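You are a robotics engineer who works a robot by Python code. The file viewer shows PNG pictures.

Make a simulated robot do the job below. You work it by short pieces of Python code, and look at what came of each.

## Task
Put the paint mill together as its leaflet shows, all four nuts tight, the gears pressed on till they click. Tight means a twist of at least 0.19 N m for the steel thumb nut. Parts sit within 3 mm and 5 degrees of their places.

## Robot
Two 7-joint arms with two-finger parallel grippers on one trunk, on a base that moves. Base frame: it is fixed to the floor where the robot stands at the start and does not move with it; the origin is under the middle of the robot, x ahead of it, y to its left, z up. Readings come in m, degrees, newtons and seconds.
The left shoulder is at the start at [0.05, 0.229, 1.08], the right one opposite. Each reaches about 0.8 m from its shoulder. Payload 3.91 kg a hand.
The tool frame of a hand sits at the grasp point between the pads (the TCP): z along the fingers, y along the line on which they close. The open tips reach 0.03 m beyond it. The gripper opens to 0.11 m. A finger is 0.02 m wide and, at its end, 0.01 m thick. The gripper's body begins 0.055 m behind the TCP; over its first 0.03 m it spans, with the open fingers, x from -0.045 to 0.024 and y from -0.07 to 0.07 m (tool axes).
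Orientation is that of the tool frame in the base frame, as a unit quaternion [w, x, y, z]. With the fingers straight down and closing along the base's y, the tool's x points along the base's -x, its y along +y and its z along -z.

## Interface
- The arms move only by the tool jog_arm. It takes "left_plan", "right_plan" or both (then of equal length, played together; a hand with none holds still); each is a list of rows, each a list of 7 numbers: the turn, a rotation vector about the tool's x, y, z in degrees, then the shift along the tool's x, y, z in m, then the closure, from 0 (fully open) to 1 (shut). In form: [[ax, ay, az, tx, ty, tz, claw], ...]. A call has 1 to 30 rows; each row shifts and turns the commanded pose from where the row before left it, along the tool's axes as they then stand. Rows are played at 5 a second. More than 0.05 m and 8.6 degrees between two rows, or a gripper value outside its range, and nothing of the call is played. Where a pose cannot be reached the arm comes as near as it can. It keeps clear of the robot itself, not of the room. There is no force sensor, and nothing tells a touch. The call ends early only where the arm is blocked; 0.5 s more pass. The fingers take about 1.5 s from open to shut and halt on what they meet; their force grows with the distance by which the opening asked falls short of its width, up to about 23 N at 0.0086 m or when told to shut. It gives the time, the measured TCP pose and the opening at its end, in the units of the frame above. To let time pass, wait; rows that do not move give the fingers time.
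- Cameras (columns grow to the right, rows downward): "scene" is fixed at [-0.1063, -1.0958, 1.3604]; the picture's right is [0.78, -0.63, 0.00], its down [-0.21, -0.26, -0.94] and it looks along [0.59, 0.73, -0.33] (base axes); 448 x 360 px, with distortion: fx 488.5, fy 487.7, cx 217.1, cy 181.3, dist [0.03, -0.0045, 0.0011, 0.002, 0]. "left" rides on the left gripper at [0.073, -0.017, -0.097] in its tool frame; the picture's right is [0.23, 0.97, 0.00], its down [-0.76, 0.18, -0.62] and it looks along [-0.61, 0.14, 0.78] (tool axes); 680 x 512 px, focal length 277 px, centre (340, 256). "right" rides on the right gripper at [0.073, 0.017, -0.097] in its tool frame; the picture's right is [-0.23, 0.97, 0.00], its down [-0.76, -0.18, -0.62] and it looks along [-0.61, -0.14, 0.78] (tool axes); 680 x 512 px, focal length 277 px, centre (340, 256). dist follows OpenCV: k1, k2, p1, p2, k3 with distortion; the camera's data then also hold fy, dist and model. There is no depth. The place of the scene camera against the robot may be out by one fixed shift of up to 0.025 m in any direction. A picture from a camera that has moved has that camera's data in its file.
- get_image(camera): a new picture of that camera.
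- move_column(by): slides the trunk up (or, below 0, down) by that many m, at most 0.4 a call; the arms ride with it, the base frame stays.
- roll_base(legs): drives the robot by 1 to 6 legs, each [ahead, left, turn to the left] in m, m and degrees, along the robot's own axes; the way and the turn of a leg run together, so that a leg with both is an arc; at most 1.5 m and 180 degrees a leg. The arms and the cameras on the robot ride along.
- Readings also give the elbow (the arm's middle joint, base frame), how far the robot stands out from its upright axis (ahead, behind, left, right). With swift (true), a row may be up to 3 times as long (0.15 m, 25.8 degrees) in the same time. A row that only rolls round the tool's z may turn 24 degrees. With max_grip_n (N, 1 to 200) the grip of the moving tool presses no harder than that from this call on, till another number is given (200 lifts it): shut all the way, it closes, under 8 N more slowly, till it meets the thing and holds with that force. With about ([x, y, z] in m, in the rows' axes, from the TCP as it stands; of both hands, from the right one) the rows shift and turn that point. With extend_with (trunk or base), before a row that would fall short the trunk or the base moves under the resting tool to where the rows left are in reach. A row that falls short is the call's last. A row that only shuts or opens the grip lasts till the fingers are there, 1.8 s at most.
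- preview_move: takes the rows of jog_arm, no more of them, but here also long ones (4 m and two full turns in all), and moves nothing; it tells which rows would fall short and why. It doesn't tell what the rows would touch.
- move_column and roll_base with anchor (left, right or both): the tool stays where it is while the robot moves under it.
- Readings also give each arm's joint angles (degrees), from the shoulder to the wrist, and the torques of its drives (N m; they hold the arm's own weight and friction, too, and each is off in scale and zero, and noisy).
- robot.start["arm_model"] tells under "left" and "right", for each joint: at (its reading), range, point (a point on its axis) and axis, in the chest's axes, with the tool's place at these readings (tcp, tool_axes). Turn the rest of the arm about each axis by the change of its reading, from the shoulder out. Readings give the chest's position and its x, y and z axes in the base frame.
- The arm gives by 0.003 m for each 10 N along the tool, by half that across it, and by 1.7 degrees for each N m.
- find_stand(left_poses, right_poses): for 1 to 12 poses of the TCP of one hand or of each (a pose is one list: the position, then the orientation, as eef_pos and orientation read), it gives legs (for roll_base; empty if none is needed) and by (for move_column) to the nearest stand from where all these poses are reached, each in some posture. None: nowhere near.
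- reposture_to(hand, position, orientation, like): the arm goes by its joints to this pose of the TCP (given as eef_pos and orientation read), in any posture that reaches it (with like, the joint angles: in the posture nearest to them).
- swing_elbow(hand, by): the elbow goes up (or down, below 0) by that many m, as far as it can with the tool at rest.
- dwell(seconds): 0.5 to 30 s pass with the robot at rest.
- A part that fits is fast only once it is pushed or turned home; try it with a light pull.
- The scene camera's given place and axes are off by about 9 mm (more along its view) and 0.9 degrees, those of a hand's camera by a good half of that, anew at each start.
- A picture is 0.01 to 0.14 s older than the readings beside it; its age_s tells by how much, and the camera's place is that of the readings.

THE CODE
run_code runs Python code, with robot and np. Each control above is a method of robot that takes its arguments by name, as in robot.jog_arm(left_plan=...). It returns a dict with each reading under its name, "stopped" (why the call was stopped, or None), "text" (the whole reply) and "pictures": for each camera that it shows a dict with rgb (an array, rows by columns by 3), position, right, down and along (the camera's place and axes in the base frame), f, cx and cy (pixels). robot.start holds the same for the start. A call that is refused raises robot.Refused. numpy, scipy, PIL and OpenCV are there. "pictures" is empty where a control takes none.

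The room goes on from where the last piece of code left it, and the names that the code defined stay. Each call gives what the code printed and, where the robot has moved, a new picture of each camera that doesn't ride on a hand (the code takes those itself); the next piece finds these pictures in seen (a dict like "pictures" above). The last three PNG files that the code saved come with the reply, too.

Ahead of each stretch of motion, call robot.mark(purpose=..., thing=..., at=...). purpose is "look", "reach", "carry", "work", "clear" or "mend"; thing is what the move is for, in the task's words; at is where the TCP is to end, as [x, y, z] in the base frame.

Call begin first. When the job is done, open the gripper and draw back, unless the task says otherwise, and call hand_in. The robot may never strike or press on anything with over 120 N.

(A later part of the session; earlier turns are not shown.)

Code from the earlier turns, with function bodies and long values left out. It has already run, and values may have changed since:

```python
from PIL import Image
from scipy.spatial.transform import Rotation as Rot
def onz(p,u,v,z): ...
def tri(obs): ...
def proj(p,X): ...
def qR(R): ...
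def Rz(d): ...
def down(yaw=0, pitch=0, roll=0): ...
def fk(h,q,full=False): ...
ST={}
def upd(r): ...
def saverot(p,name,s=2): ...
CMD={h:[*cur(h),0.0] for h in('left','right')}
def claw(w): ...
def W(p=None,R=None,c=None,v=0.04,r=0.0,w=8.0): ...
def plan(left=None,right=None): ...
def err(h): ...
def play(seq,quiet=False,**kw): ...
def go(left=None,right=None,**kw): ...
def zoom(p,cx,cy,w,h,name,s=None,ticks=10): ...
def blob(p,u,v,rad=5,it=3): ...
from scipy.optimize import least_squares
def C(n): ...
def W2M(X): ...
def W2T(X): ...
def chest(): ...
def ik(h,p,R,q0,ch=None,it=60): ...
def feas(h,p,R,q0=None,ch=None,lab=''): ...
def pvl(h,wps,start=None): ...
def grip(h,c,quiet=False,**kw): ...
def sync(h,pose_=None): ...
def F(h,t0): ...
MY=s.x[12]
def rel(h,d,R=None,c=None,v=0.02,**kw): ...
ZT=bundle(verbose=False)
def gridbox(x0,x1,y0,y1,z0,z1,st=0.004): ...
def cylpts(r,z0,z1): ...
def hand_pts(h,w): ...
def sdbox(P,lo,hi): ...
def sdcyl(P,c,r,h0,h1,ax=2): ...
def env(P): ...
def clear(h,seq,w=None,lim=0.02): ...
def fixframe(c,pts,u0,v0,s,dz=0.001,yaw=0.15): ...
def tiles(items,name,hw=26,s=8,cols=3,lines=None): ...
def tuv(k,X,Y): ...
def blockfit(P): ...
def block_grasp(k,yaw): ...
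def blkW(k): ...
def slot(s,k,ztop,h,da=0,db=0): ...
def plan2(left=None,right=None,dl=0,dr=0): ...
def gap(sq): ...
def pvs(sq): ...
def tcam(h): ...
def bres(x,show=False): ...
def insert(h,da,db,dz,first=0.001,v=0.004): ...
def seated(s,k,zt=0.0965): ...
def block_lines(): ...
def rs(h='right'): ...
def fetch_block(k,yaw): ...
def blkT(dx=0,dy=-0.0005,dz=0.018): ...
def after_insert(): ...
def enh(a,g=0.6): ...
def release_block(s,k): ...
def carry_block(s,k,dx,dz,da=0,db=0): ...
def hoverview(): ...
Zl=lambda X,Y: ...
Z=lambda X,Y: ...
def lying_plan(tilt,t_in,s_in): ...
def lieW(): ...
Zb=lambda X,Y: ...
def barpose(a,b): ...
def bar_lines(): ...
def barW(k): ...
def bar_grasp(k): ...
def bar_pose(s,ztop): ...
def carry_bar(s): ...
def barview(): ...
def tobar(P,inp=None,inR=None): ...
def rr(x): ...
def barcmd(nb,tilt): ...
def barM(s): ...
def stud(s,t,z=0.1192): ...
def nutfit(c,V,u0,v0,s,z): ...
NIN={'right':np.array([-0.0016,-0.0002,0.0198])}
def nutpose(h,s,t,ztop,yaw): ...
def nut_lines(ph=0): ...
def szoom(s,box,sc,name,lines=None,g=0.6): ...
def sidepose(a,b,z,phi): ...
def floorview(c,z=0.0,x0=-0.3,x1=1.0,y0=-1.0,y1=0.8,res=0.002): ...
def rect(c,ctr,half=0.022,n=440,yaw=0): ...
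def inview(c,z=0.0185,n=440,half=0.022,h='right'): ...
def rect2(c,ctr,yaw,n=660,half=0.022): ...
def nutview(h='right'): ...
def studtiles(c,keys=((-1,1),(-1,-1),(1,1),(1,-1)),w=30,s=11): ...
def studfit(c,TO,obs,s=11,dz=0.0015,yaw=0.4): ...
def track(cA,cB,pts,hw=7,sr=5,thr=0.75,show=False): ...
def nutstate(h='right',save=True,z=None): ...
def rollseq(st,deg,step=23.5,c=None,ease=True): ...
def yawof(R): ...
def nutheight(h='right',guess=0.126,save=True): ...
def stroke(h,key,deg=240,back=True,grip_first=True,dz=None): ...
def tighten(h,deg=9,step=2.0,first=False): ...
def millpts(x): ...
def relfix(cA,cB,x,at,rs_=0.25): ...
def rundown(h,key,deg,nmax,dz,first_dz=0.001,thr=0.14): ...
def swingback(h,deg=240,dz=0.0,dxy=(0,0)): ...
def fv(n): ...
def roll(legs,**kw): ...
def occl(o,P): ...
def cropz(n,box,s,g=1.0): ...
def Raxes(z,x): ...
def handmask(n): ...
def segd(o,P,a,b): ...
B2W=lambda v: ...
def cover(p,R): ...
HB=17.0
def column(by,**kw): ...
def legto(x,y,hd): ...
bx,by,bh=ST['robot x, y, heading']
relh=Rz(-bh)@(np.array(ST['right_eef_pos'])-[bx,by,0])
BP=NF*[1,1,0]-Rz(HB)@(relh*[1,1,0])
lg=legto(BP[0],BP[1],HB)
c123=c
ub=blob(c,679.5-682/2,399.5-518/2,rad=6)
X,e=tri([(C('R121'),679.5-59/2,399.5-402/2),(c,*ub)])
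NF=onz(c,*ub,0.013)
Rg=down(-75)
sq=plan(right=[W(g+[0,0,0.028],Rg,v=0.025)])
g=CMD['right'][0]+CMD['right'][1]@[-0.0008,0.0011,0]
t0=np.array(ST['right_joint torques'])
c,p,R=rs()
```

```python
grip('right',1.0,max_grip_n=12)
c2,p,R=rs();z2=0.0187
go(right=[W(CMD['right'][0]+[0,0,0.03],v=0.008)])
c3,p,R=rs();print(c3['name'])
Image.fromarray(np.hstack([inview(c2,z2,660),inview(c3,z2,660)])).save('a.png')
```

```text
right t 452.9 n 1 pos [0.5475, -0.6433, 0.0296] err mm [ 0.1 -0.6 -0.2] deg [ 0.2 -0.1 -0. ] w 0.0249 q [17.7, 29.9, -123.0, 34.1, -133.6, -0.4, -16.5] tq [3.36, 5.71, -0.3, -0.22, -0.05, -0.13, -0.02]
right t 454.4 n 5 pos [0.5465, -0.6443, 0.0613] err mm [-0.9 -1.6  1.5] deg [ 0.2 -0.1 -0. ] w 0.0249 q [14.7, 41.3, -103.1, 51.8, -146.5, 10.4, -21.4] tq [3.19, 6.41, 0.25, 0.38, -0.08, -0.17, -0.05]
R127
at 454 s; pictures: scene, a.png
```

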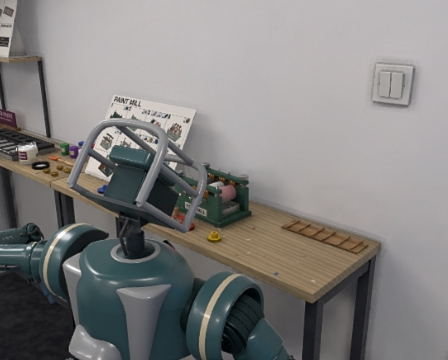

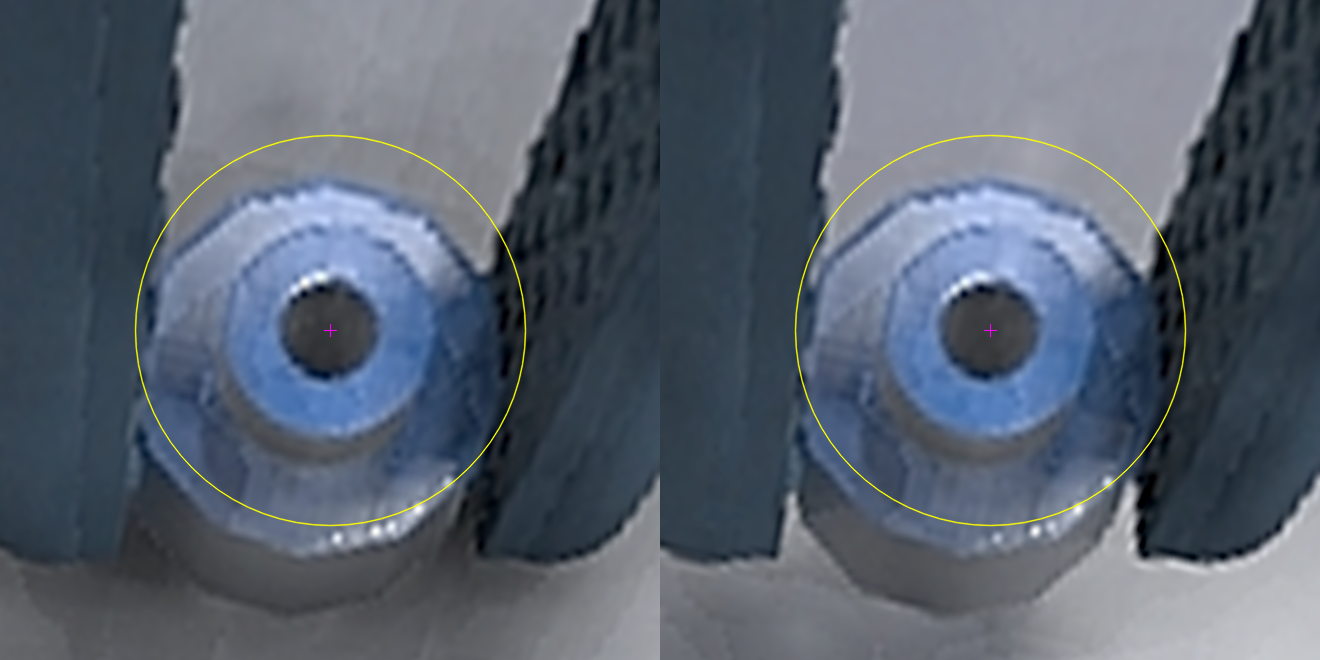

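```python
go(right=[W(CMD['right'][0]+[0,0,0.11],v=0.022)],quiet=True);print(ST['right_gripper_width'])
column(1.08-ST['chest position'][2])
print(ST['right_gripper_width'],ST['chest position'],ST['right_joint angles'],ST['left_joint angles'],ST['left_eef_pos'])
sync('right');sync('left')
bx,by,bh=ST['robot x, y, heading']
hd=np.radians(104);zr=np.array([np.cos(hd),np.sin(hd),0]);xw=np.array([np.sin(hd),-np.cos(hd),0])
Hn=np.array([0.64,-0.335,0.955]);RRh=Raxes(zr,xw);RLh=Raxes(-zr,[0,0,1]);pRh=Hn-zr*0.027;pLh=pRh+zr*(0.0315+0.018)
def Rmix(A,B,t): return Rot.from_rotvec(Rot.from_matrix(B@A.T).as_rotvec()*t).as_matrix()@A
wr=[W(B2W([0.20,-0.53,0.68]),down(-70,-5),r=0.08,v=0.03),W(B2W([0.27,-0.50,0.93]),Rmix(down(-70,-5),RRh,0.35),r=0.08,v=0.03),W(pRh,RRh,v=0.03)]
wl=[W(B2W([0.27,0.30,0.97]),Rmix(CMD['left'][1],RLh,0.5),r=0.08),W(pLh+zr*0.035,RLh,v=0.03)]
sq=plan(left=wl,right=wr);clear('right',sq['right'],0.025,lim=0.04);clear('left',sq['left'],lim=0.04);gap(sq);pvs(sq)
for h in sq:
    q=np.array(ST[h+'_joint angles'])
    for i,(p_,R_,c_) in enumerate(sq[h]):
        q,e=ik(h,p_,R_,q)
        if i%5==0 or i==len(sq[h])-1: print(h,q.round(),W2T(chest()[0]+chest()[1]@fk(h,q,True)[2][3]).round(2),W2T(p_).round(2))
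```

```text
0.0249
None 0.2890999999999999 
left (array([ 0.7911, -1.6033,  2.4233]), array([ 0.0164, -0.1409, -0.0845]))
right (array([-0.8923, -0.5752,  4.7   ]), array([ 0.1818, -0.1395, -0.0463]))
0.0249 [0.3067, -0.3122, 1.0771] [14.8, 63.9, -95.2, 89.4, -157.4, 26.7, -16.2] [90.2, 120.7, -105.9, 105.3, -62.7, 85.4, -110.8] [0.3368, 0.2145, 0.8325]
right 30 {}
left 30 {'body/bar': (0.0271, 29), 'body/stud': (0.0149, 29), 'wrist/nut': (0.0351, 27), 'wrist/bar': (0.0251, 29), 'wrist/stud': (0.0315, 29), 'wrist/blocks': (0.0317, 29)}
hand gap 0.027
every row is in reach
left [  90.  121. -105.  106.  -61.   86. -109.] [0.09 0.13 1.07] [0.37 0.16 0.84]
left [  94.  116. -101.  116.  -46.   87.  -94.] [0.12 0.15 1.07] [0.43 0.07 0.91]
left [  97.  107. -101.  125.  -32.   74.  -84.] [0.16 0.17 1.06] [ 0.48 -0.03  0.96]
left [  96.   95. -107.  133.  -27.   54.  -84.] [0.22 0.19 1.07] [ 0.51 -0.12  0.97]
left [  91.   77. -109.  136.  -16.   32.  -93.] [0.32 0.19 1.07] [ 0.54 -0.21  0.96]
left [  77.   57.  -98.  132.   -4.   16. -107.] [0.42 0.15 1.03] [ 0.56 -0.3   0.96]
left [  67.   42.  -91.  125.   -3.   10. -111.] [0.46 0.11 0.98] [ 0.58 -0.36  0.95]
right [  16.   67.  -96.   92. -156.   26.  -18.] [ 0.42 -0.84  0.94] [ 0.45 -0.72  0.47]
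right [  35.   90. -102.  104. -115.   25.  -63.] [ 0.4  -0.88  1.06] [ 0.5  -0.79  0.59]
right [ 44. 105. -88. 105. -78.  51. -96.] [ 0.35 -0.88  1.12] [ 0.55 -0.84  0.73]
right [ 52. 103. -68.  97. -60.  92. -83.] [ 0.35 -0.88  1.12] [ 0.59 -0.81  0.87]
right [ 53.  97. -62. 100. -36.  99. -46.] [ 0.38 -0.88  1.1 ] [ 0.6  -0.7   0.94]
right [ 49.  92. -67. 117. -16.  70. -26.] [ 0.4  -0.88  1.08] [ 0.59 -0.55  0.95]
right [ 45.  83. -70. 129.  -2.  42. -24.] [ 0.43 -0.87  1.04] [ 0.59 -0.45  0.95]
at 460 s; pictures: scene
```

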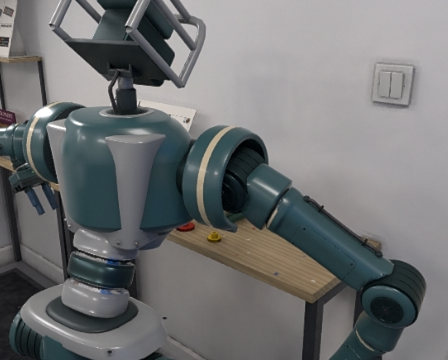

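```python
Hn=np.array([0.635,-0.362,0.965]);pRh=Hn-zr*0.027;pLh=pRh+zr*(0.0315+0.018)
wr=[W(B2W([0.20,-0.53,0.68]),down(-70,-5),r=0.08,v=0.03),W(B2W([0.28,-0.50,0.94]),Rmix(down(-70,-5),RRh,0.35),r=0.08,v=0.03),W(pRh,RRh,v=0.03)]
wl=[W(B2W([0.27,0.30,0.98]),Rmix(CMD['left'][1],RLh,0.5),r=0.08),W(pLh+zr*0.035,RLh,v=0.03)]
sq=plan(left=wl,right=wr);clear('right',sq['right'],0.025,lim=0.04);clear('left',sq['left'],lim=0.045);gap(sq)
robot.mark(purpose='mend',thing='steel thumb nut',at=pRh.tolist())
if pvs(sq):
    play(sq)
    cr,pr,Rr=rs();cl,pl,Rl=rs('left');print(cr['name'],cl['name'])
    print('nut face in left tool',Rl.T@(pr+Rr@[0,0,0.0315]-pl),Rot.from_matrix(Rl.T@Rr@RRh.T@RLh).as_rotvec(degrees=True))
    Image.fromarray(enh(zoom(cl,335,190,160,140,None,7),0.7)).save('a.png');Image.fromarray(enh(zoom(cr,335,190,160,140,None,7),0.7)).save('b.png')
```

```text
right 30 {}
left 30 {'body/stud': (0.0305, 28), 'body/bar': (0.039, 28), 'wrist/bar': (0.0368, 29), 'wrist/blocks': (0.0431, 29)}
hand gap 0.027
every row is in reach
left t 466.9 n 30 pos [0.6231, -0.3058, 0.9658] err mm [2.  0.4 0.8] deg [ 0.1  0.2 -0.2] w 0.0362 q [66.6, 37.6, -90.0, 125.6, -15.6, 4.9, -97.6] tq [8.33, -0.04, 6.25, 4.63, 0.28, 0.08, -0.11]
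right t 466.9 n 30 pos [0.6429, -0.3875, 0.9634] err mm [ 1.4  0.7 -1.6] deg [-0.2  0.2 -0.1] w 0.0249 q [44.2, 88.7, -70.0, 129.3, 0.9, 46.8, -26.1] tq [5.17, 6.21, 4.88, 2.05, 0.56, 0.52, -0.1]
R128 L129
nut face in left tool [-0.003   0.0001  0.0521] [ 0.0983  0.3107 -0.0283]
None raw u = 414.5 - X/7 ; v = 259.5 - Y/7
None raw u = 414.5 - X/7 ; v = 259.5 - Y/7
at 467 s; pictures: scene, a.png, b.png
```

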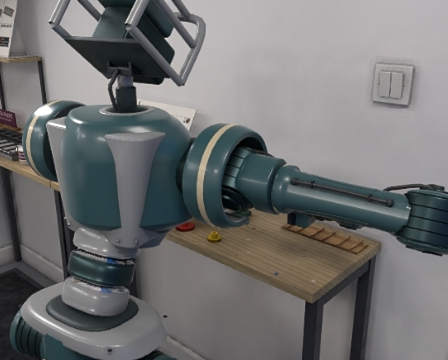

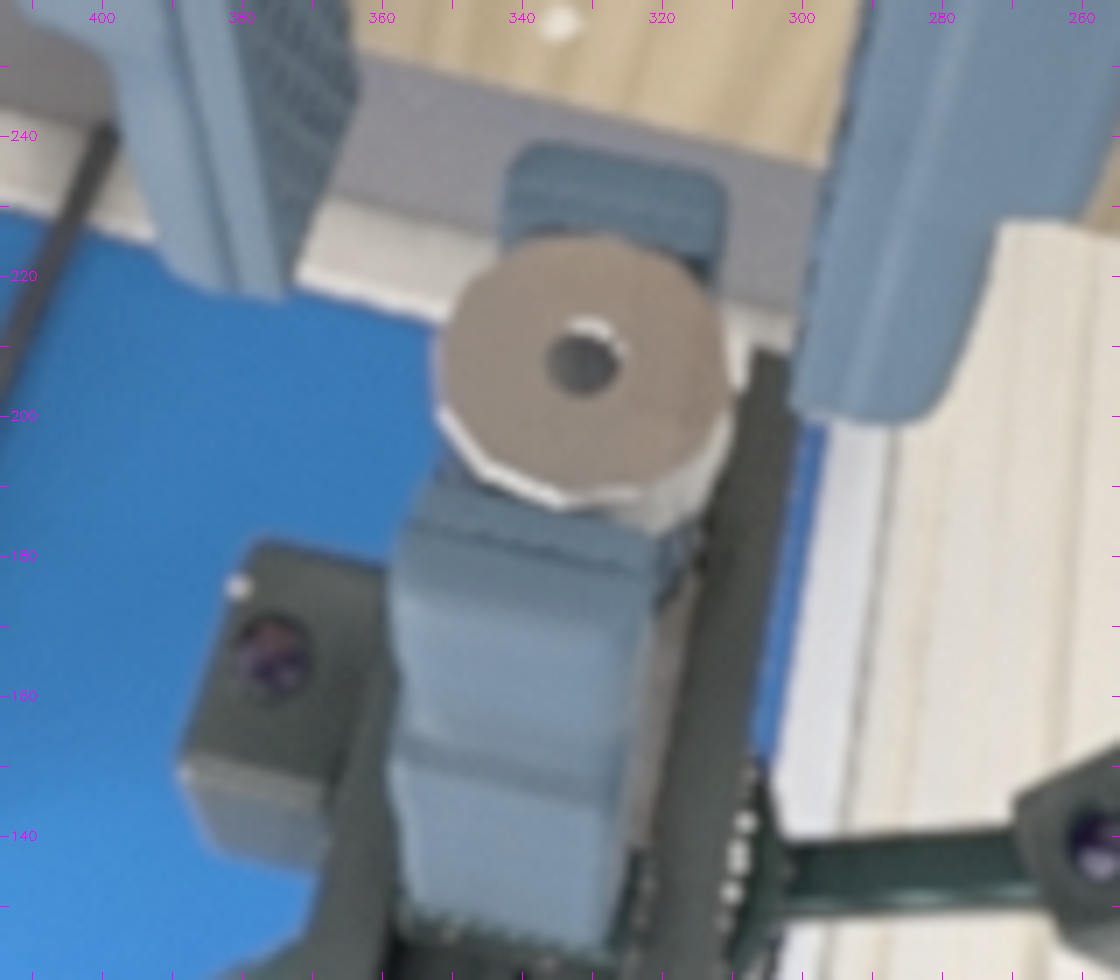

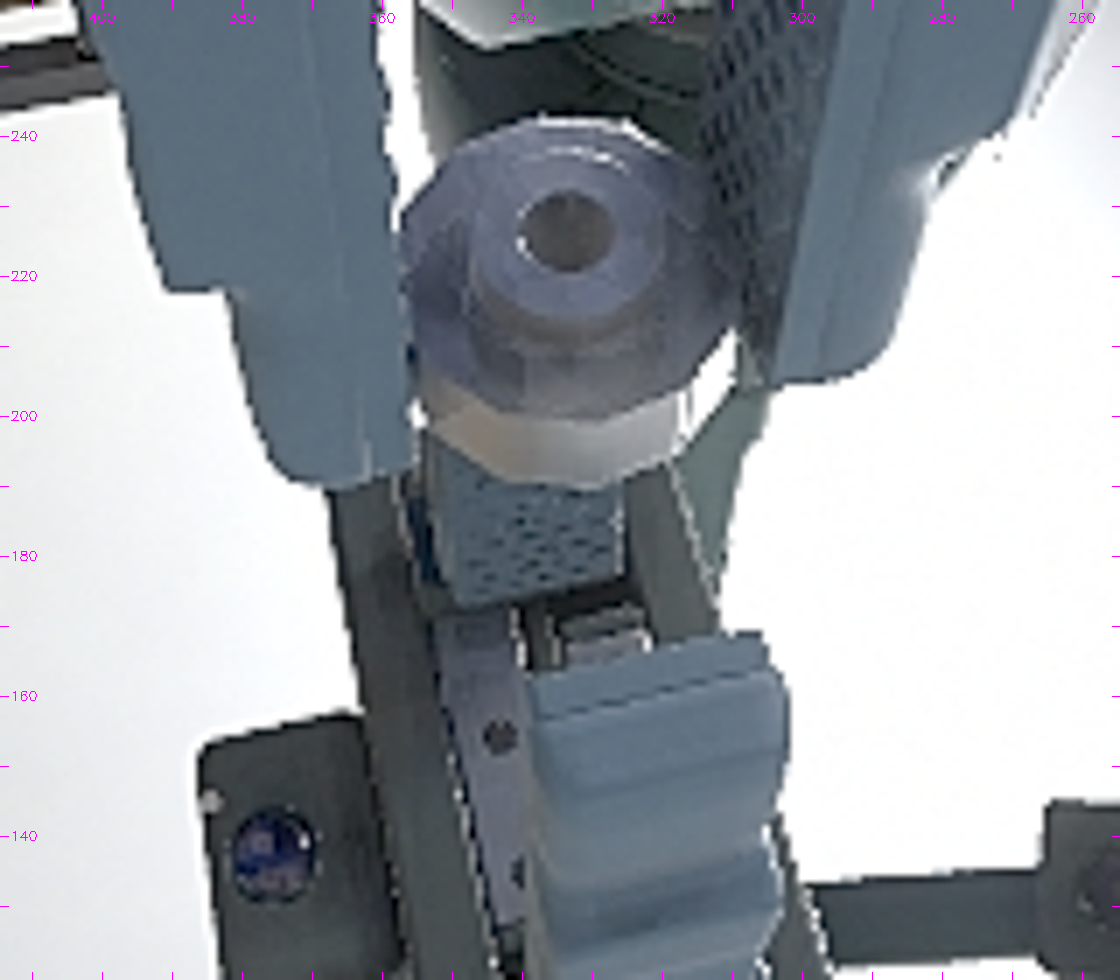

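```python
tl,tr=tcam('left'),tcam('right');Rrel=Rl.T@Rr
def hres(t,obsL,obsR,wl):
    # t: right TCP in left tool
    o=[(proj(tl,t+Rrel@[0,0.0001,0.0315])[0]-obsL)]
    sy=np.sign((Rrel@[1,0,0])[1])
    o.append(proj(tr,Rrel.T@(np.array([0,sy*wl/2,0.03])-t))[0]-obsR)
    return np.concatenate(o)
t0_=Rl.T@(pr-pl)
r=least_squares(lambda t:np.concatenate([hres(t,[414.5-584/7,259.5-360/7],[414.5-647/7,259.5-656/7],0.0362)/0.7,(t-t0_)/0.003]),t0_,x_scale=0.001)
face=r.x+Rrel@[0,0.0001,0.0315];print(face,r.fun.round(1),onz(tl,414.5-584/7,259.5-360/7,0.0521))
```

```text
[-0.0031 -0.0009  0.0542] [ 1.1 -0.7 -0.6  1.   0.  -0.3  0.7] [-0.0024 -0.0015  0.0521]
at 467 s; pictures: none, as the robot has not moved
```

```python
d=np.array([-0.003,-0.0011,0.0353]);pL0,RL0,_=CMD['left']
robot.mark(purpose='mend',thing='steel thumb nut',at=(pL0+RL0@d).tolist())
go(left=[W(pL0+RL0@[d[0],d[1],0.015],v=0.008,r=0.004),W(pL0+RL0@d,v=0.008)])
cr,pr,Rr=rs();cl,pl,Rl=rs('left');print(cr['name'],cl['name'],Rl.T@(pr+Rr@[0,0,0.0315]-pl))
Image.fromarray(np.hstack([inview(cl,0.0185,660,0.03,h='left'),inview(cr,0.0195,660,0.03)])).save('a.png')
```

```text
left t 468.4 n 6 pos [0.63, -0.34, 0.9626] err mm [-0.7  0.2  0.6] deg [ 0.1  0.2 -0.2] w 0.0362 q [67.0, 30.4, -91.3, 122.2, -16.3, 0.9, -97.2] tq [8.52, -1.16, 6.24, 3.8, 0.07, 0.02, -0.1]
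R130 L131 [ 0.0005 -0.      0.0172]
at 468 s; pictures: scene, a.png
```

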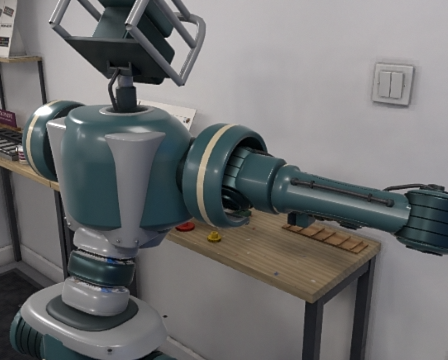

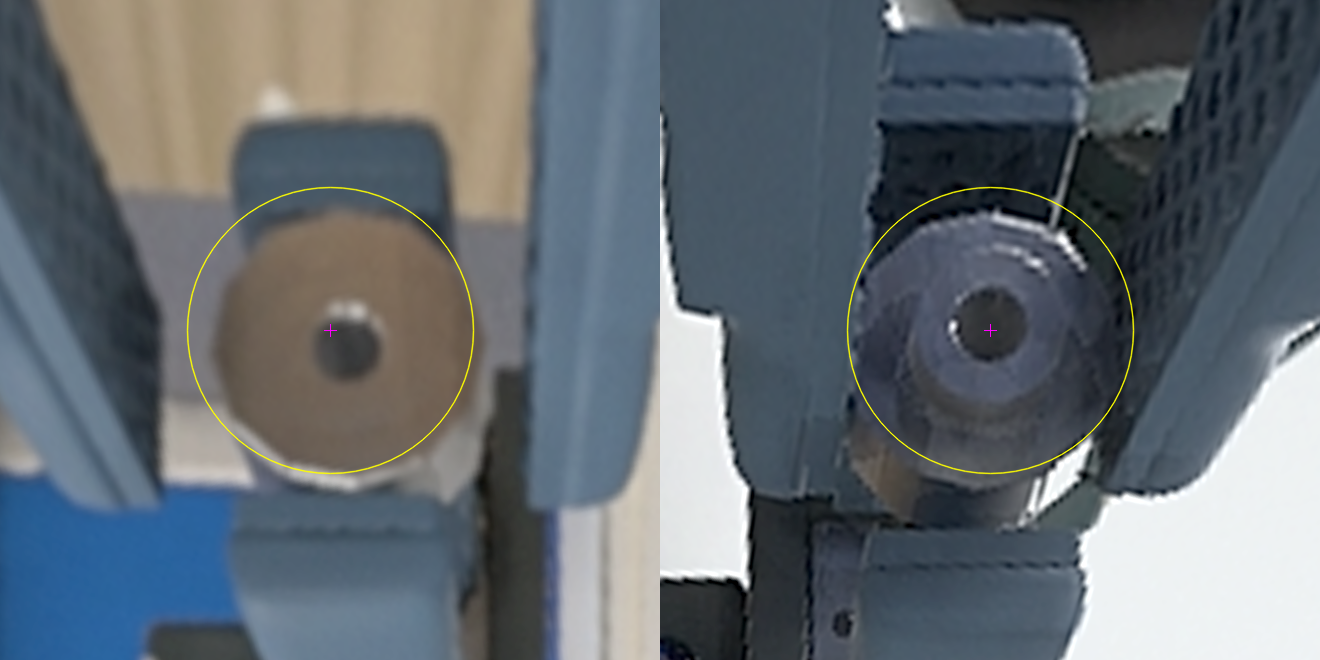

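```python
pL0,RL0,_=CMD['left']
go(left=[W(pL0+RL0@[0.0006,-0.0013,0.0015],v=0.003)],quiet=True)
grip('left',1.0,max_grip_n=12)
cl,pl,Rl=rs('left');im1=inview(cl,0.0185,660,h='left')
if 0.022<ST['left_gripper_width']<0.0265:
    grip('right',claw(0.04))
    robot.mark(purpose='clear',thing='steel thumb nut',at=(CMD['right'][0]-zr*0.12).tolist())
    go(right=[W(CMD['right'][0]-zr*0.035,v=0.012)])
cl,pl,Rl=rs('left');cr,pr,Rr=rs();print(cl['name'],cr['name'],ST['left_gripper_width'])
Image.fromarray(np.hstack([im1,inview(cl,0.0185,660,h='left')])).save('a.png');Image.fromarray(enh(zoom(cr,335,190,160,140,None,7),0.7)).save('b.png')
```

```text
left t 470.2 n 1 pos [0.6333, -0.3417, 0.9627] err mm [ 1.  -0.4  0.1] deg [ 0.   0.2 -0. ] w 0.0245 q [67.0, 30.1, -91.2, 122.0, -16.3, 0.9, -97.1] tq [7.55, -1.79, 6.28, 3.68, 0.05, 0.21, -0.14]
right t 470.8 n 1 pos [0.643, -0.3877, 0.963] err mm [ 1.5  0.5 -2. ] deg [-0.3 -0.  -0. ] w 0.0397 q [44.2, 88.7, -69.9, 129.2, 0.7, 46.8, -26.1] tq [5.06, 5.64, 4.68, 2.19, 0.62, 0.36, -0.12]
right t 472.2 n 4 pos [0.6516, -0.4196, 0.9645] err mm [ 1.6  2.6 -0.5] deg [-0.3 -0.  -0. ] w 0.0397 q [43.5, 93.3, -70.0, 125.9, 2.6, 54.5, -27.9] tq [4.43, 5.86, 4.88, 1.66, 0.58, 0.41, -0.06]
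L133 R134 0.0245
None raw u = 414.5 - X/7 ; v = 259.5 - Y/7
at 472 s; pictures: scene, a.png, b.png
```

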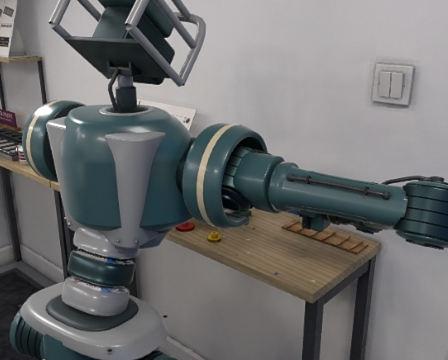

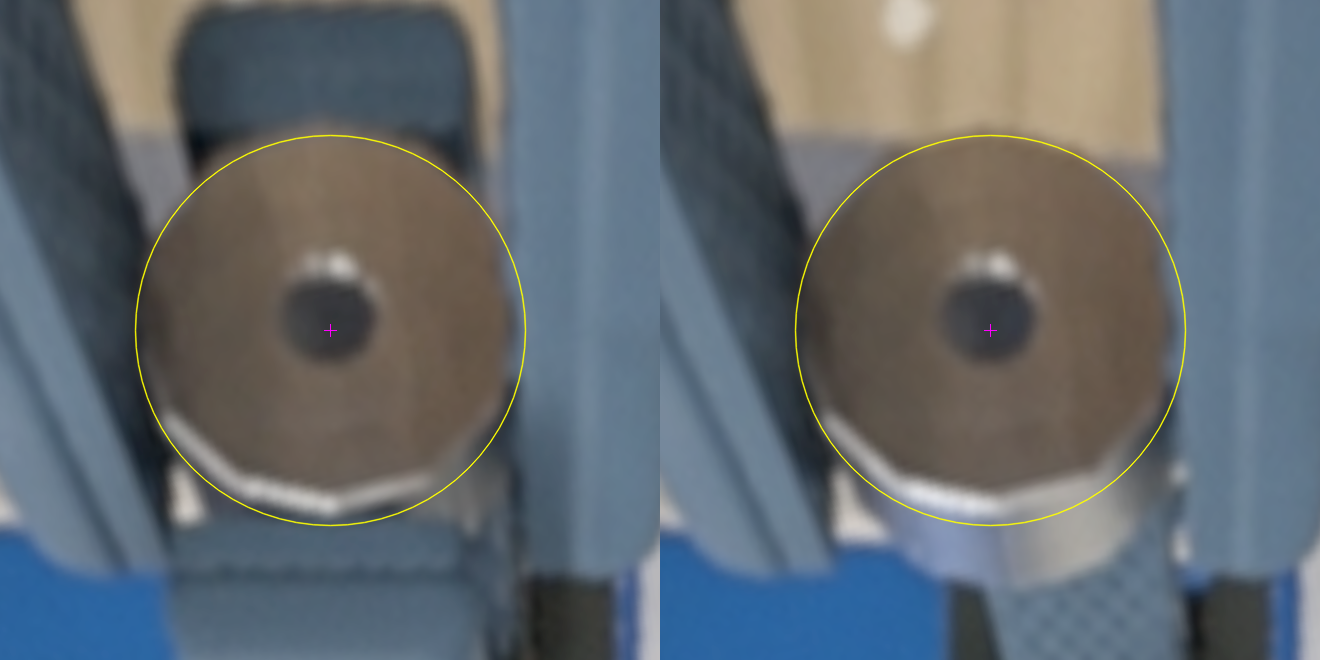

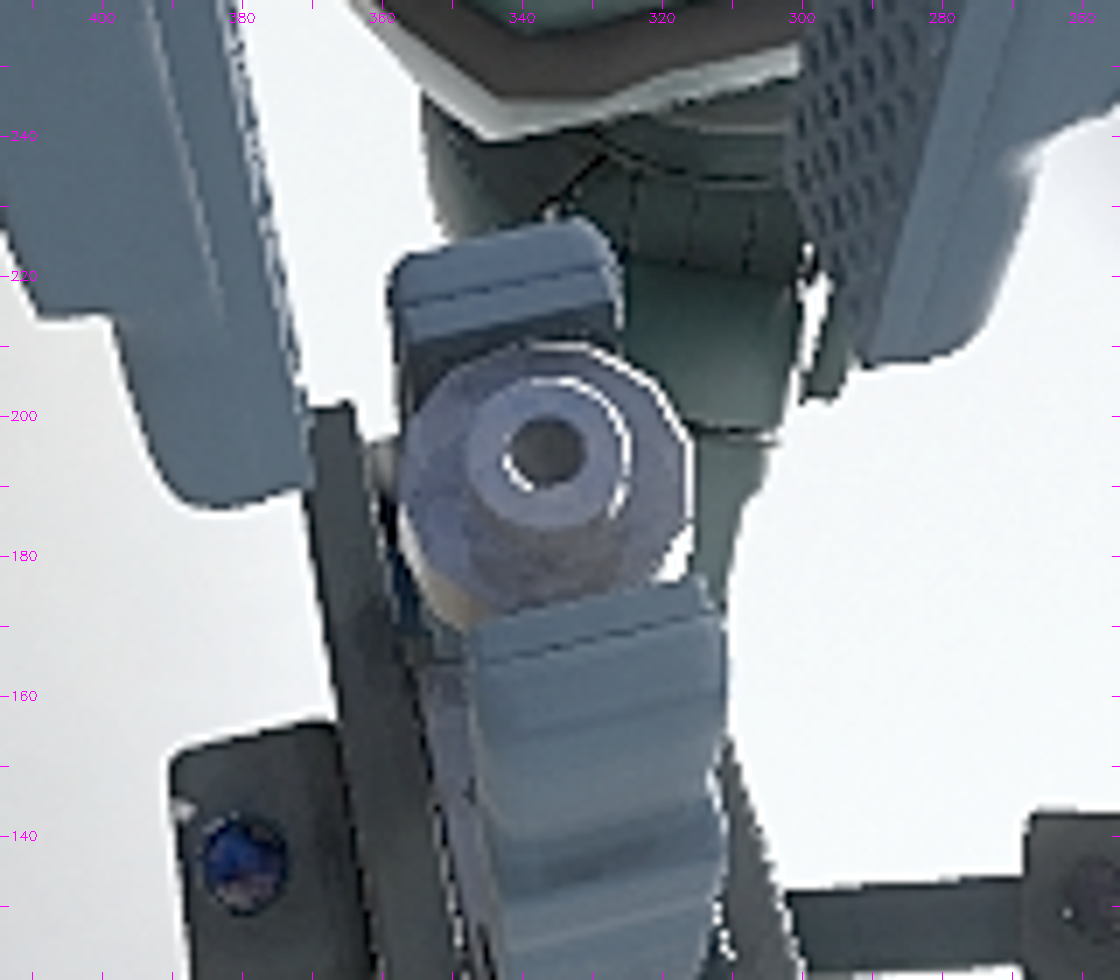

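```python
NIN['left']=np.array([0.0,0.0002,0.0172])
pa,Ra=nutpose('left',-1,-1,0.1192+0.013+0.036,205)
wl=[W([0.635,-0.26,1.0],Rmix(CMD['left'][1],down(150),0.6),r=0.04,v=0.025),W(pa+[0,0,0.004],down(185),v=0.025,r=0.002),W(pa,Ra,v=0.02)]
wr=[W(CMD['right'][0]-zr*0.06,v=0.025,r=0.03),W([0.69,-0.56,0.96],down(-80,-20))]
sq=plan2(left=wl,right=wr,dl=1);clear('left',sq['left'],0.025,lim=0.04);clear('right',sq['right'],lim=0.04);gap(sq)
q=np.array(ST['left_joint angles'])
for i,(p_,R_,c_) in enumerate(sq['left']):
    q,e=ik('left',p_,R_,q)
    if i%4==0 or i==len(sq['left'])-1: print(q.round(),W2T(chest()[0]+chest()[1]@fk('left',q,True)[2][3]).round(2))
pvs(sq)
```

```text
left 20 {'wrist/stud': (0.0281, 0), 'wrist/bar': (0.0321, 0), 'wrist/blocks': (0.0346, 0), 'finger/stud': (0.0374, 19)}
right 20 {}
hand gap 0.036
[ 67.  30. -91. 122. -16.   1. -97.] [0.51 0.06 0.97]
[ 112.   28. -116.  131.   10.  -12.  -81.] [0.52 0.05 1.18]
[ 157.    4. -140.  126.   37.   13.  -64.] [ 0.41 -0.09  1.36]
[ 172.  -18. -153.  119.   41.   36.  -37.] [ 0.35 -0.21  1.37]
[ 169.  -36. -167.  107.   37.   58.  -11.] [ 0.37 -0.29  1.32]
[ 170.  -40. -169.  107.   43.   60.    5.] [ 0.36 -0.31  1.31]
every row is in reach
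at 472 s; pictures: scene
```

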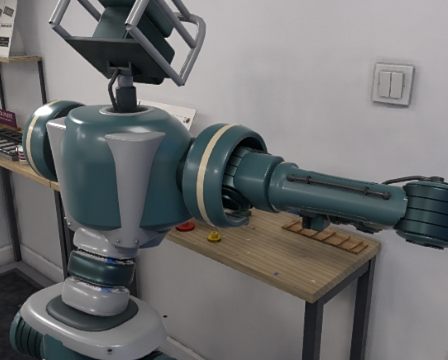

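```python
def simq(h,seq,every=4):
    q=np.array(ST[h+'_joint angles'])
    for i,(p_,R_,c_) in enumerate(seq):
        q,e=ik(h,p_,R_,q)
        if i%every==0 or i==len(seq)-1: print(h,q.round(),W2T(chest()[0]+chest()[1]@fk(h,q,True)[2][3]).round(2),'' if e<1e-3 else 'MISS')
def hp(heading,dip): return down(heading+180,-(90-dip))   # fingers toward heading, dipped, camera above
print(np.round(hp(-76,0)-RLh,3))
wl=[W([0.625,-0.30,0.98],hp(-95,10),r=0.02,v=0.025),W([0.64,-0.24,0.992],hp(-92,45),r=0.03,v=0.025),W(pa+[0,0,0.004],down(150),v=0.025,r=0.002),W(pa,Ra,v=0.02)]
sq=plan2(left=wl,right=wr,dl=1);clear('left',sq['left'],0.025,lim=0.04);gap(sq);simq('left',sq['left']);pvs(sq)
feas('left',pa,Ra,q0=[95,20,-90,110,-85,92,70])
```

```text
[[ 0. -0. -0.]
 [-0.  0. -0.]
 [ 0.  0. -0.]]
left 26 {'wrist/stud': (0.0281, 0), 'wrist/bar': (0.0283, 1), 'wrist/blocks': (0.0346, 0), 'finger/stud': (0.0374, 25)}
hand gap 0.036
left [ 67.  30. -91. 122. -16.   1. -97.] [0.51 0.06 0.97] 
left [  94.   34. -103.  116.  -14.   29.  -85.] [0.52 0.08 1.09] 
left [ 126.   28. -122.  115.  -22.   36.  -63.] [0.49 0.05 1.24] 
left [ 145.   16. -136.  116.  -18.   35.  -36.] [ 0.45 -0.02  1.32] 
left [ 155.   -1. -144.  111.  -12.   44.  -14.] [ 0.42 -0.11  1.36] 
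left [ 159.  -11. -150.  107.   -3.   49.    7.] [ 0.41 -0.16  1.36] 
left [ 162.  -17. -155.  107.    9.   49.   28.] [ 0.4  -0.2   1.35] 
left [ 162.  -18. -155.  107.   11.   49.   31.] [ 0.4  -0.2   1.35] 
every row is in reach
 best margin 37 [ 120.   20. -106.  107.  -64.   78.   89.] elbow [0.51 0.08 1.22] share ok 0.25
at 472 s; pictures: scene
```

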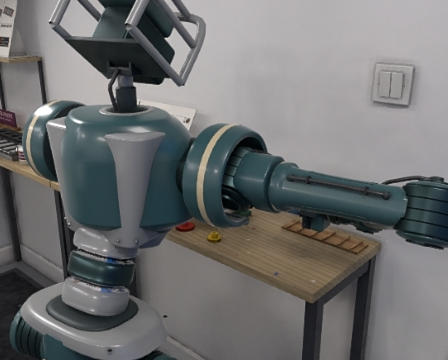

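```python
pa2=pa+[0,0,0.02]
qg,e=ik('left',pa2,Ra,[104,22,-96,107,-76,88,85]);print(qg.round(),e)
q0=np.array(ST['left_joint angles']);cp,cR=chest()
path=[]
for t in np.linspace(0,1,21):
    p_,R_=fk('left',q0+(qg-q0)*t);path.append((cp+cR@p_,cR@R_,1.0))
print(np.array([W2M(x[0]) for x in path[::2]]).round(3));clear('left',path,0.025,lim=0.05)
sqr=plan(right=wr);gap({'left':path,'right':[sqr['right'][-1]]*21})
```

```text
[110.  22. -91. 106. -71.  91.  92.] 9.861440355918852e-09
[[-0.091 -0.243  0.166]
 [-0.104 -0.247  0.181]
 [-0.117 -0.246  0.188]
 [-0.127 -0.24   0.188]
 [-0.132 -0.23   0.183]
 [-0.132 -0.214  0.176]
 [-0.124 -0.194  0.17 ]
 [-0.111 -0.169  0.168]
 [-0.093 -0.141  0.172]
 [-0.072 -0.11   0.184]
 [-0.052 -0.078  0.205]]
left 21 {'wrist/frame': (0.0448, 0), 'wrist/stud': (0.0282, 0), 'wrist/roller': (0.047, 0), 'wrist/bar': (0.0317, 1), 'wrist/blocks': (0.0347, 0), 'finger/stud': (0.0352, 18), 'finger/bar': (0.0431, 18)}
hand gap 0.163
at 472 s; pictures: none, as the robot has not moved
```

```python
robot.mark(purpose='clear',thing='steel thumb nut',at=[0.69,-0.56,0.96])
play(sqr)
robot.mark(purpose='carry',thing='steel thumb nut',at=nutpose('left',-1,-1,0.125,205)[0].tolist())
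qg,e=ik('left',pa+[0,0,0.012],Ra,[104,22,-96,107,-76,88,85])
r=upd(robot.reposture_to(hand='left',position=[float(v) for v in pa+[0,0,0.012]],orientation=[float(v) for v in qR(Ra)],like=[float(v) for v in qg]));print(r['stopped'],r['text'].split('time_s')[0],r['time_s'],r['left_joint angles'],r['left_gripper_width'])
CMD['left']=[pa+[0,0,0.012],Ra,1.0];print(err('left'))
c,p,R=nutview('left')
TO=studtiles(c,((-1,-1),(-1,1),(1,-1)))
```

```text
right t 475.9 n 17 pos [0.6929, -0.5583, 0.9605] err mm [2.9 1.7 0.5] deg [-0.4  0.1  0.2] w 0.0397 q [58.4, 101.1, -49.2, 127.0, -63.3, 83.1, -55.4] tq [3.84, 4.88, 5.02, -0.84, 0.23, -0.28, -0.05]
None  480.7 [109.5, 22.0, -91.9, 106.3, -71.2, 90.1, 92.2] 0.0244
(array([ 1.2613, -0.1782, -0.3194]), array([-0.1119, -0.0248, -0.0419]))
L135 nut top (mill) [-0.051  -0.0778  0.1808] w 0.0244
a.png raw u = 439.5 - X/5 ; v = 299.5 - Y/5
None raw u = 404.5 - X/9 ; v = 254.5 - Y/9
(-1, -1) model at tile px [149. 151.]
(-1, 1) model at tile px [489. 161.]
(1, -1) model at tile px [814. 164.]
at 481 s; pictures: scene, b.png, c.png, a.png
```

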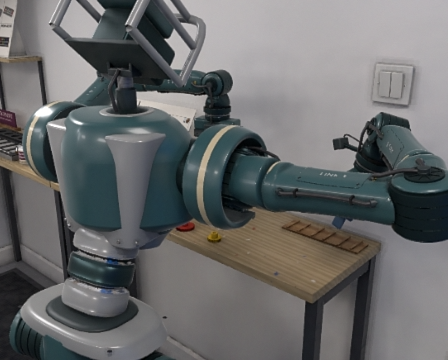

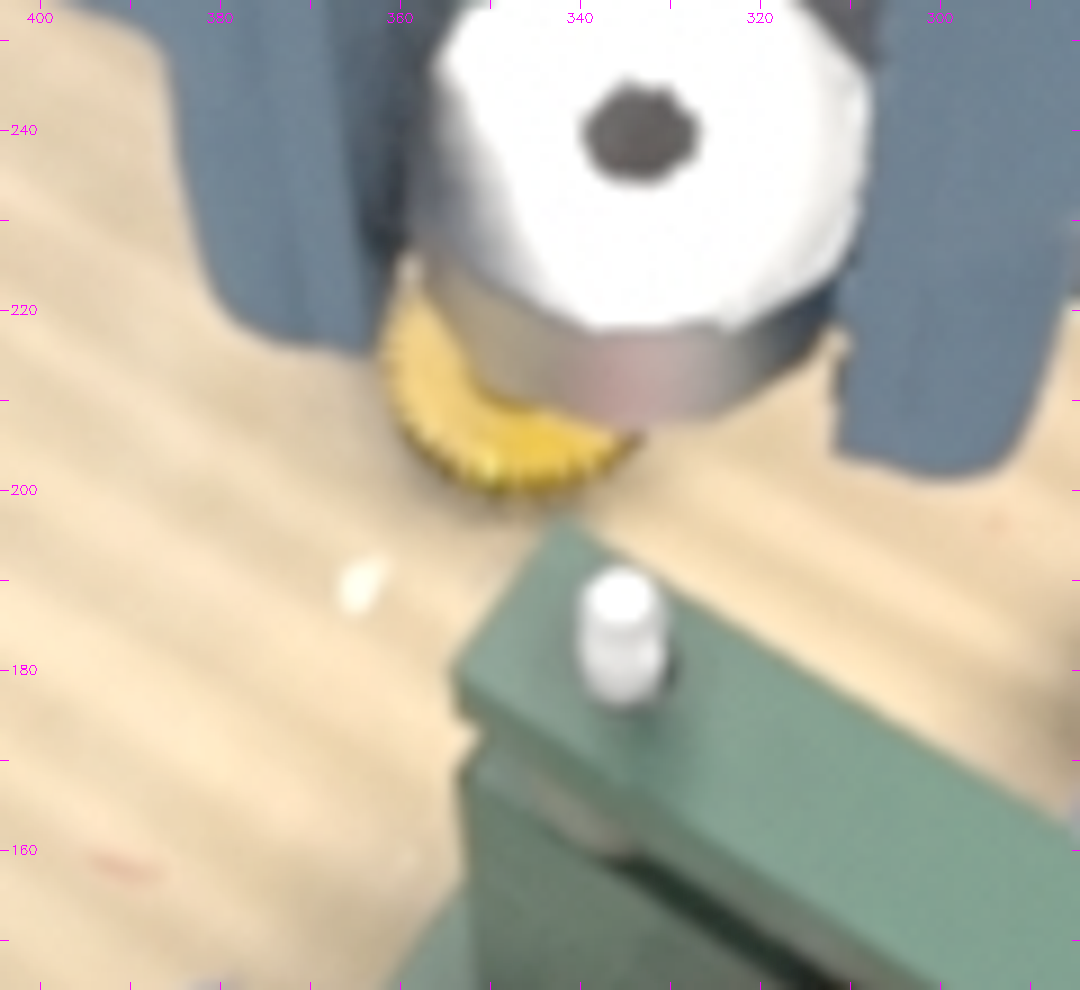

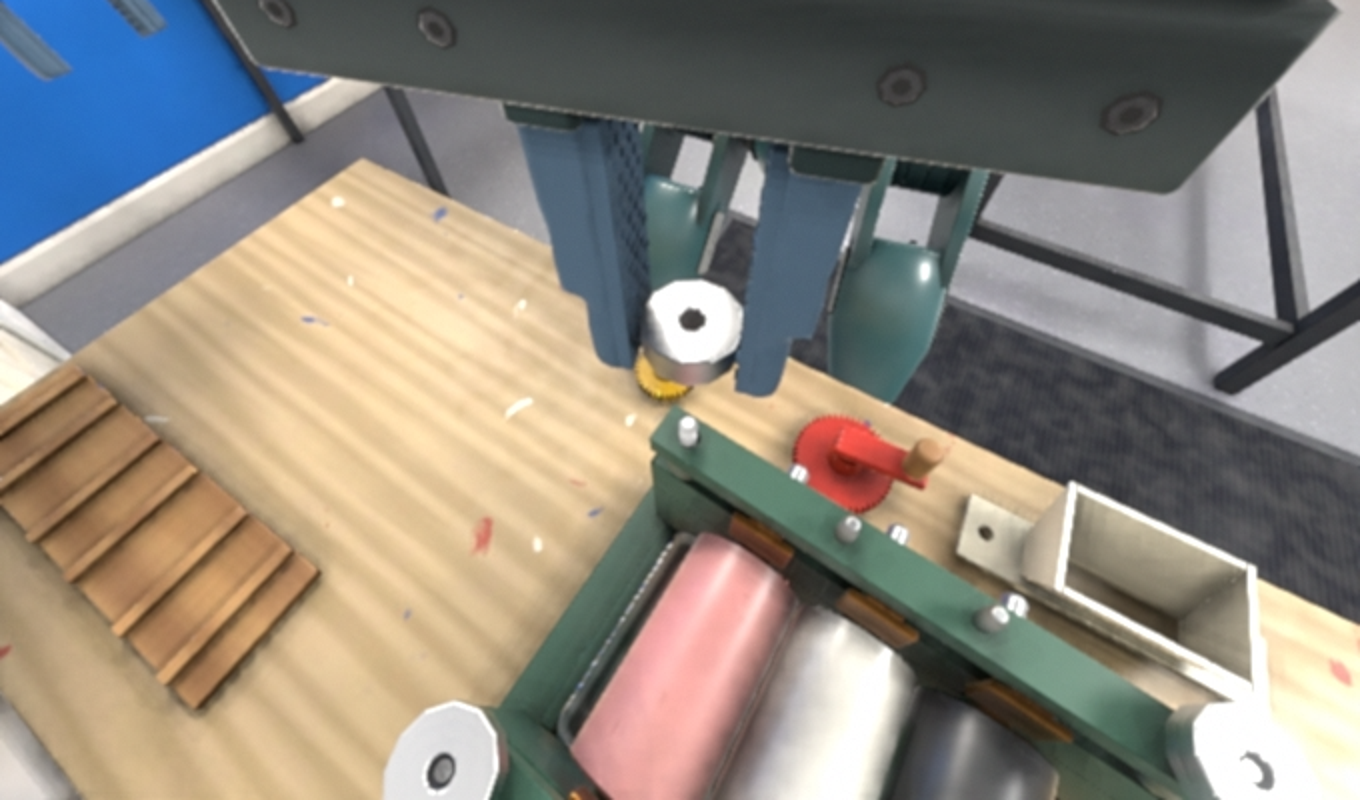

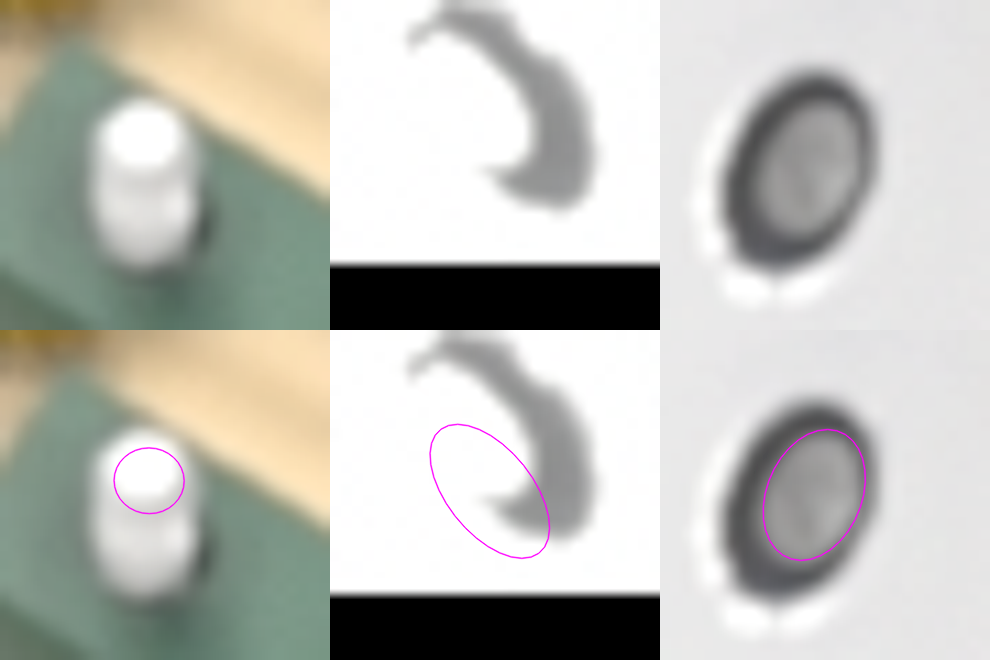

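```python
tip,x=studfit(c,TO,[(143,133),(468,112),(810,168)],yaw=0.8)
nb_=p+R@(NIN['left']+[0,0,0.013]);d=W2M(tip)-W2M(nb_);print('tip',W2M(tip),'diff mm',d*1000)
cH=c;xH=x;tipH=tip
go(left=[W(CMD['left'][0]+Rz(MY)@[d[0],d[1],d[2]+0.0025],v=0.011)])
tq0=np.array(ST['left_joint torques'])
c,p,R,tip,d=nutstate('left')
```

```text
frame offset mm [-0.7 -0.4  0.3] yaw 0.48 res px [ 0.6 -0.6 -0.3  0.1 -0.1  0.4]
tip [-0.0524 -0.079   0.1196] diff mm [ -1.3383  -1.1377 -48.2084]
left t 482.2 n 6 pos [0.659, -0.1735, 0.9489] err mm [1.2 0.8 0.3] deg [-0.1 -0.  -0.2] w 0.0244 q [105.3, 22.1, -95.4, 108.9, -76.5, 85.8, 93.7] tq [9.76, -0.75, 6.6, -0.81, 0.0, -0.08, -0.01]
18 pts, 8 good, shift mm [ 0.1  0.7 -1.8] rot [0.08 0.04 0.06] median res 1.41
L136 tip - nut bottom mm [-0.5  0.  -3.9] tip in tool [-0.5  0.  34.1] F [0. 0. 0.] w 0.0244 tq7 -0.01
None raw u = 399.5 - X/6 ; v = 259.5 - Y/6
at 482 s; pictures: scene, b.png
```

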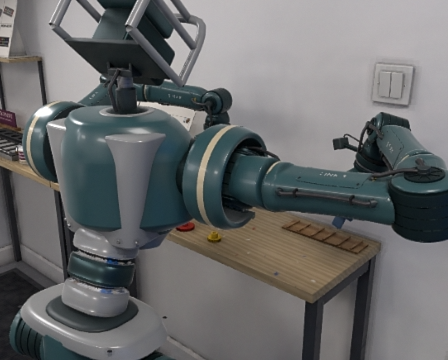

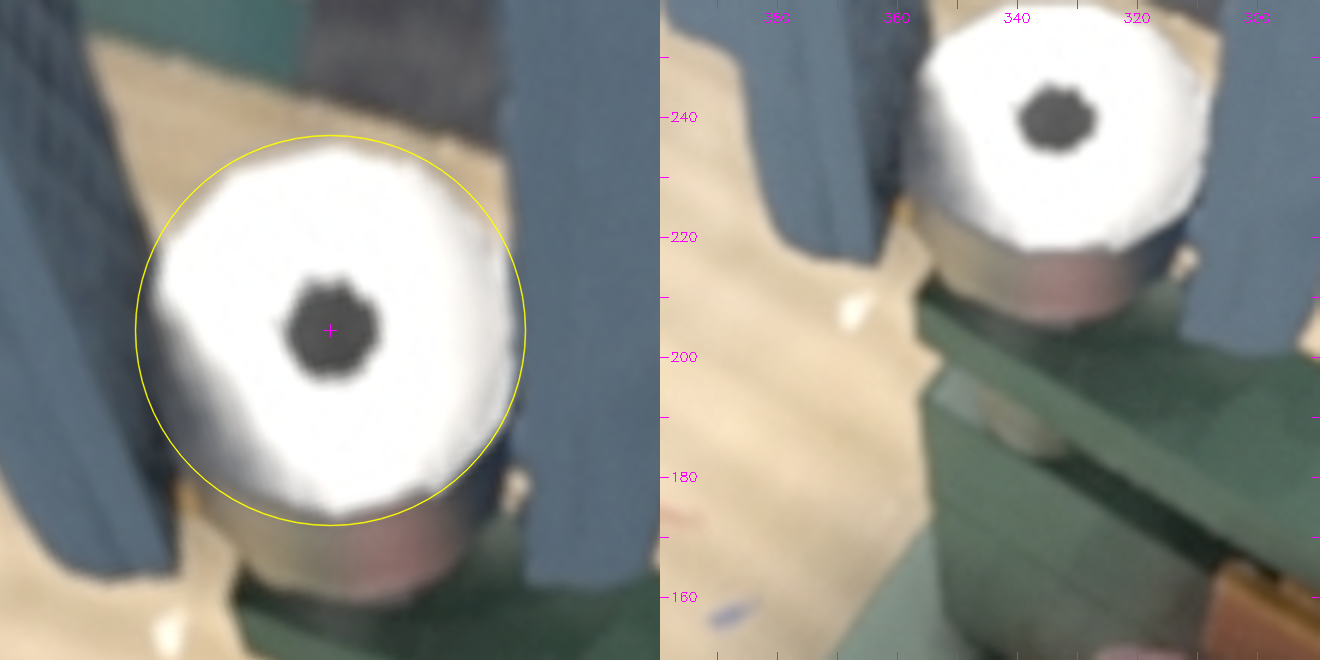

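```python
kA=onz(cH,404.5-452/9,254.5-668/9,ZT+0.1071)
for dz in(0,-0.001,-0.0018):
    kB=onz(c,399.5-258/6,259.5-293/6,ZT+0.1071+dz);print(dz,((kB-kA)@Rz(MY)*1000).round(1),((tipH+kB-kA-(p+R@(NIN['left']+[0,0,0.013])))@Rz(MY)*1000).round(1))
```

```text
0 [0.5 1.4 0. ] [-0.2  0.7 -2.1]
-0.001 [ 0.  1. -1.] [-0.6  0.4 -3.1]
-0.0018 [-0.3  0.7 -1.8] [-1.   0.1 -3.9]
at 482 s; pictures: none, as the robot has not moved
```

```python
robot.mark(purpose='work',thing='steel thumb nut',at=(CMD['left'][0]+[0,0,-0.013]).tolist())
insert('left',-0.0005,0.0002,0.0132,v=0.0025)
c,p,R,tip,d=nutstate('left');print(W2M(p))
full=rollseq(CMD['left'],225);clear('left',full,0.036,lim=0.03);pvs({'left':full})
```

```text
left t 484.0 n 7 pos [0.6572, -0.1748, 0.9382] err mm [-0.1 -0.7  2.8] deg [ 0.1 -0.3 -0. ] w 0.0239 q [104.4, 22.0, -96.2, 109.5, -77.9, 84.9, 94.3] tq [6.98, -2.17, 4.12, 0.15, 0.32, -0.42, -0.06]
force (mill axes) [-0.7 -2.3 -8.8] [ 0.04  0.06 -0.05]
17 pts, 4 good, shift mm [-0.  -0.8  0.3] rot [ 0.92 -0.09 -0.1 ] median res 2.34
L137 tip - nut bottom mm [ 1.3 -0.6  8.5] tip in tool [ 1.1  1.2 21.7] F [-0.7 -2.3 -8.8] w 0.0239 tq7 -0.06
None raw u = 399.5 - X/6 ; v = 259.5 - Y/6
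[-0.0539 -0.0791  0.1417]
left 11 {'finger/frame': (0.023, 10), 'finger/stud': (0.013, 4), 'finger/roller': (0.0217, 9), 'finger/bar': (0.0015, 10), 'finger/blocks': (0.012, 10)}
every row is in reach
at 484 s; pictures: scene, b.png
```

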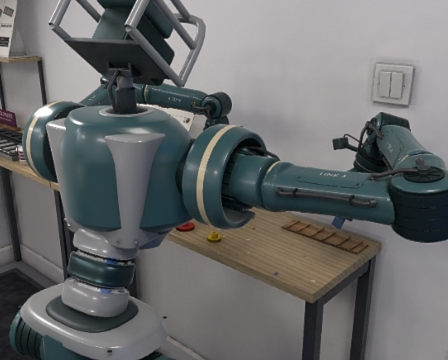

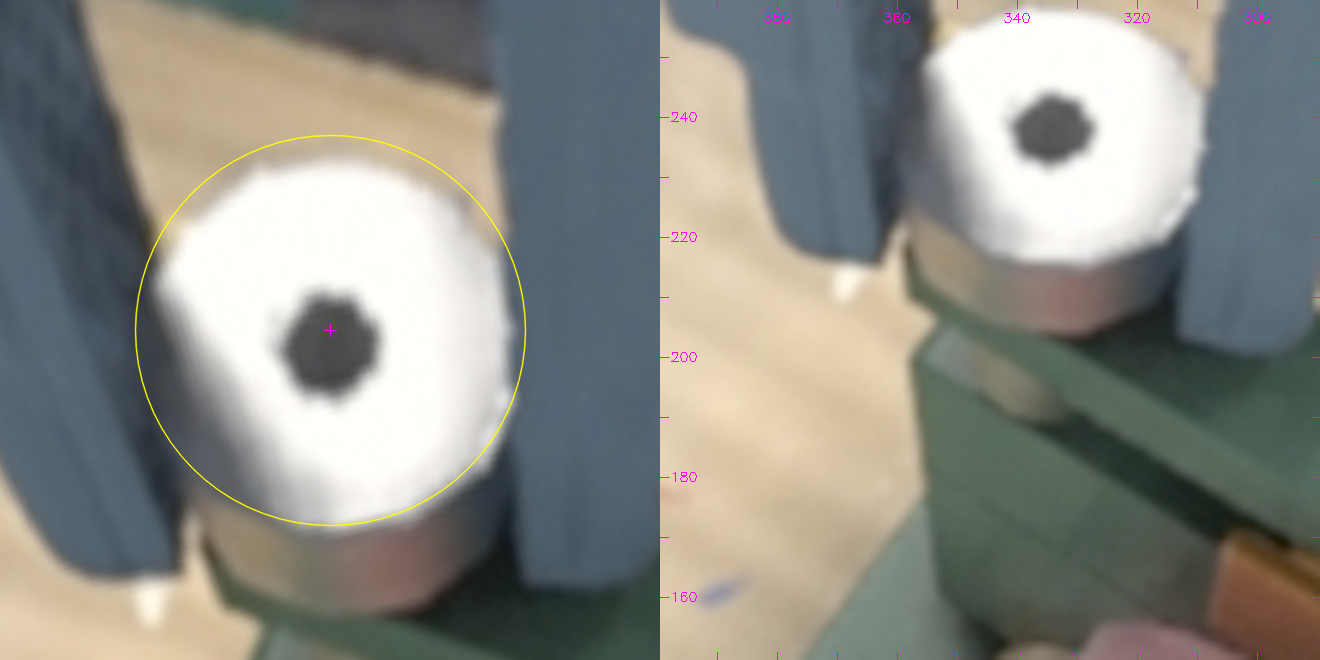

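```python
tqF=tq0.copy();off=CMD['left'][1]@[0.0007,0.0002,0]
t7=stroke('left','FR',225,grip_first=False);print(ST['left_joint angles'])
rel('left',[0,0,0.0062],v=0.003)
print(F('left',tq0))
c,p,R=rs('left');saverot(c,'c.png')
```

```text
FR turned 225 tq7 -0.16 w 0.0235 F [-10.1   0.1  -3.1] err [ 3.1 -0.2  1. ] [-0.2 -0.3  0.4]
[94.7, 22.3, -86.1, 109.2, -84.3, 93.6, -129.2]
left t 487.6 n 4 pos [0.6595, -0.1732, 0.9372] err mm [ 2.2  0.9 -4.4] deg [-0.2  0.   0.3] w 0.024 q [94.8, 22.3, -86.0, 109.1, -83.8, 93.9, -129.4] tq [11.45, -0.35, 8.37, 1.74, 1.6, 0.5, -0.05]
(array([-10.4651,   2.3979,   8.2972]), array([-0.3976, -0.2695, -0.0368]))
at 488 s; pictures: scene, c.png
```

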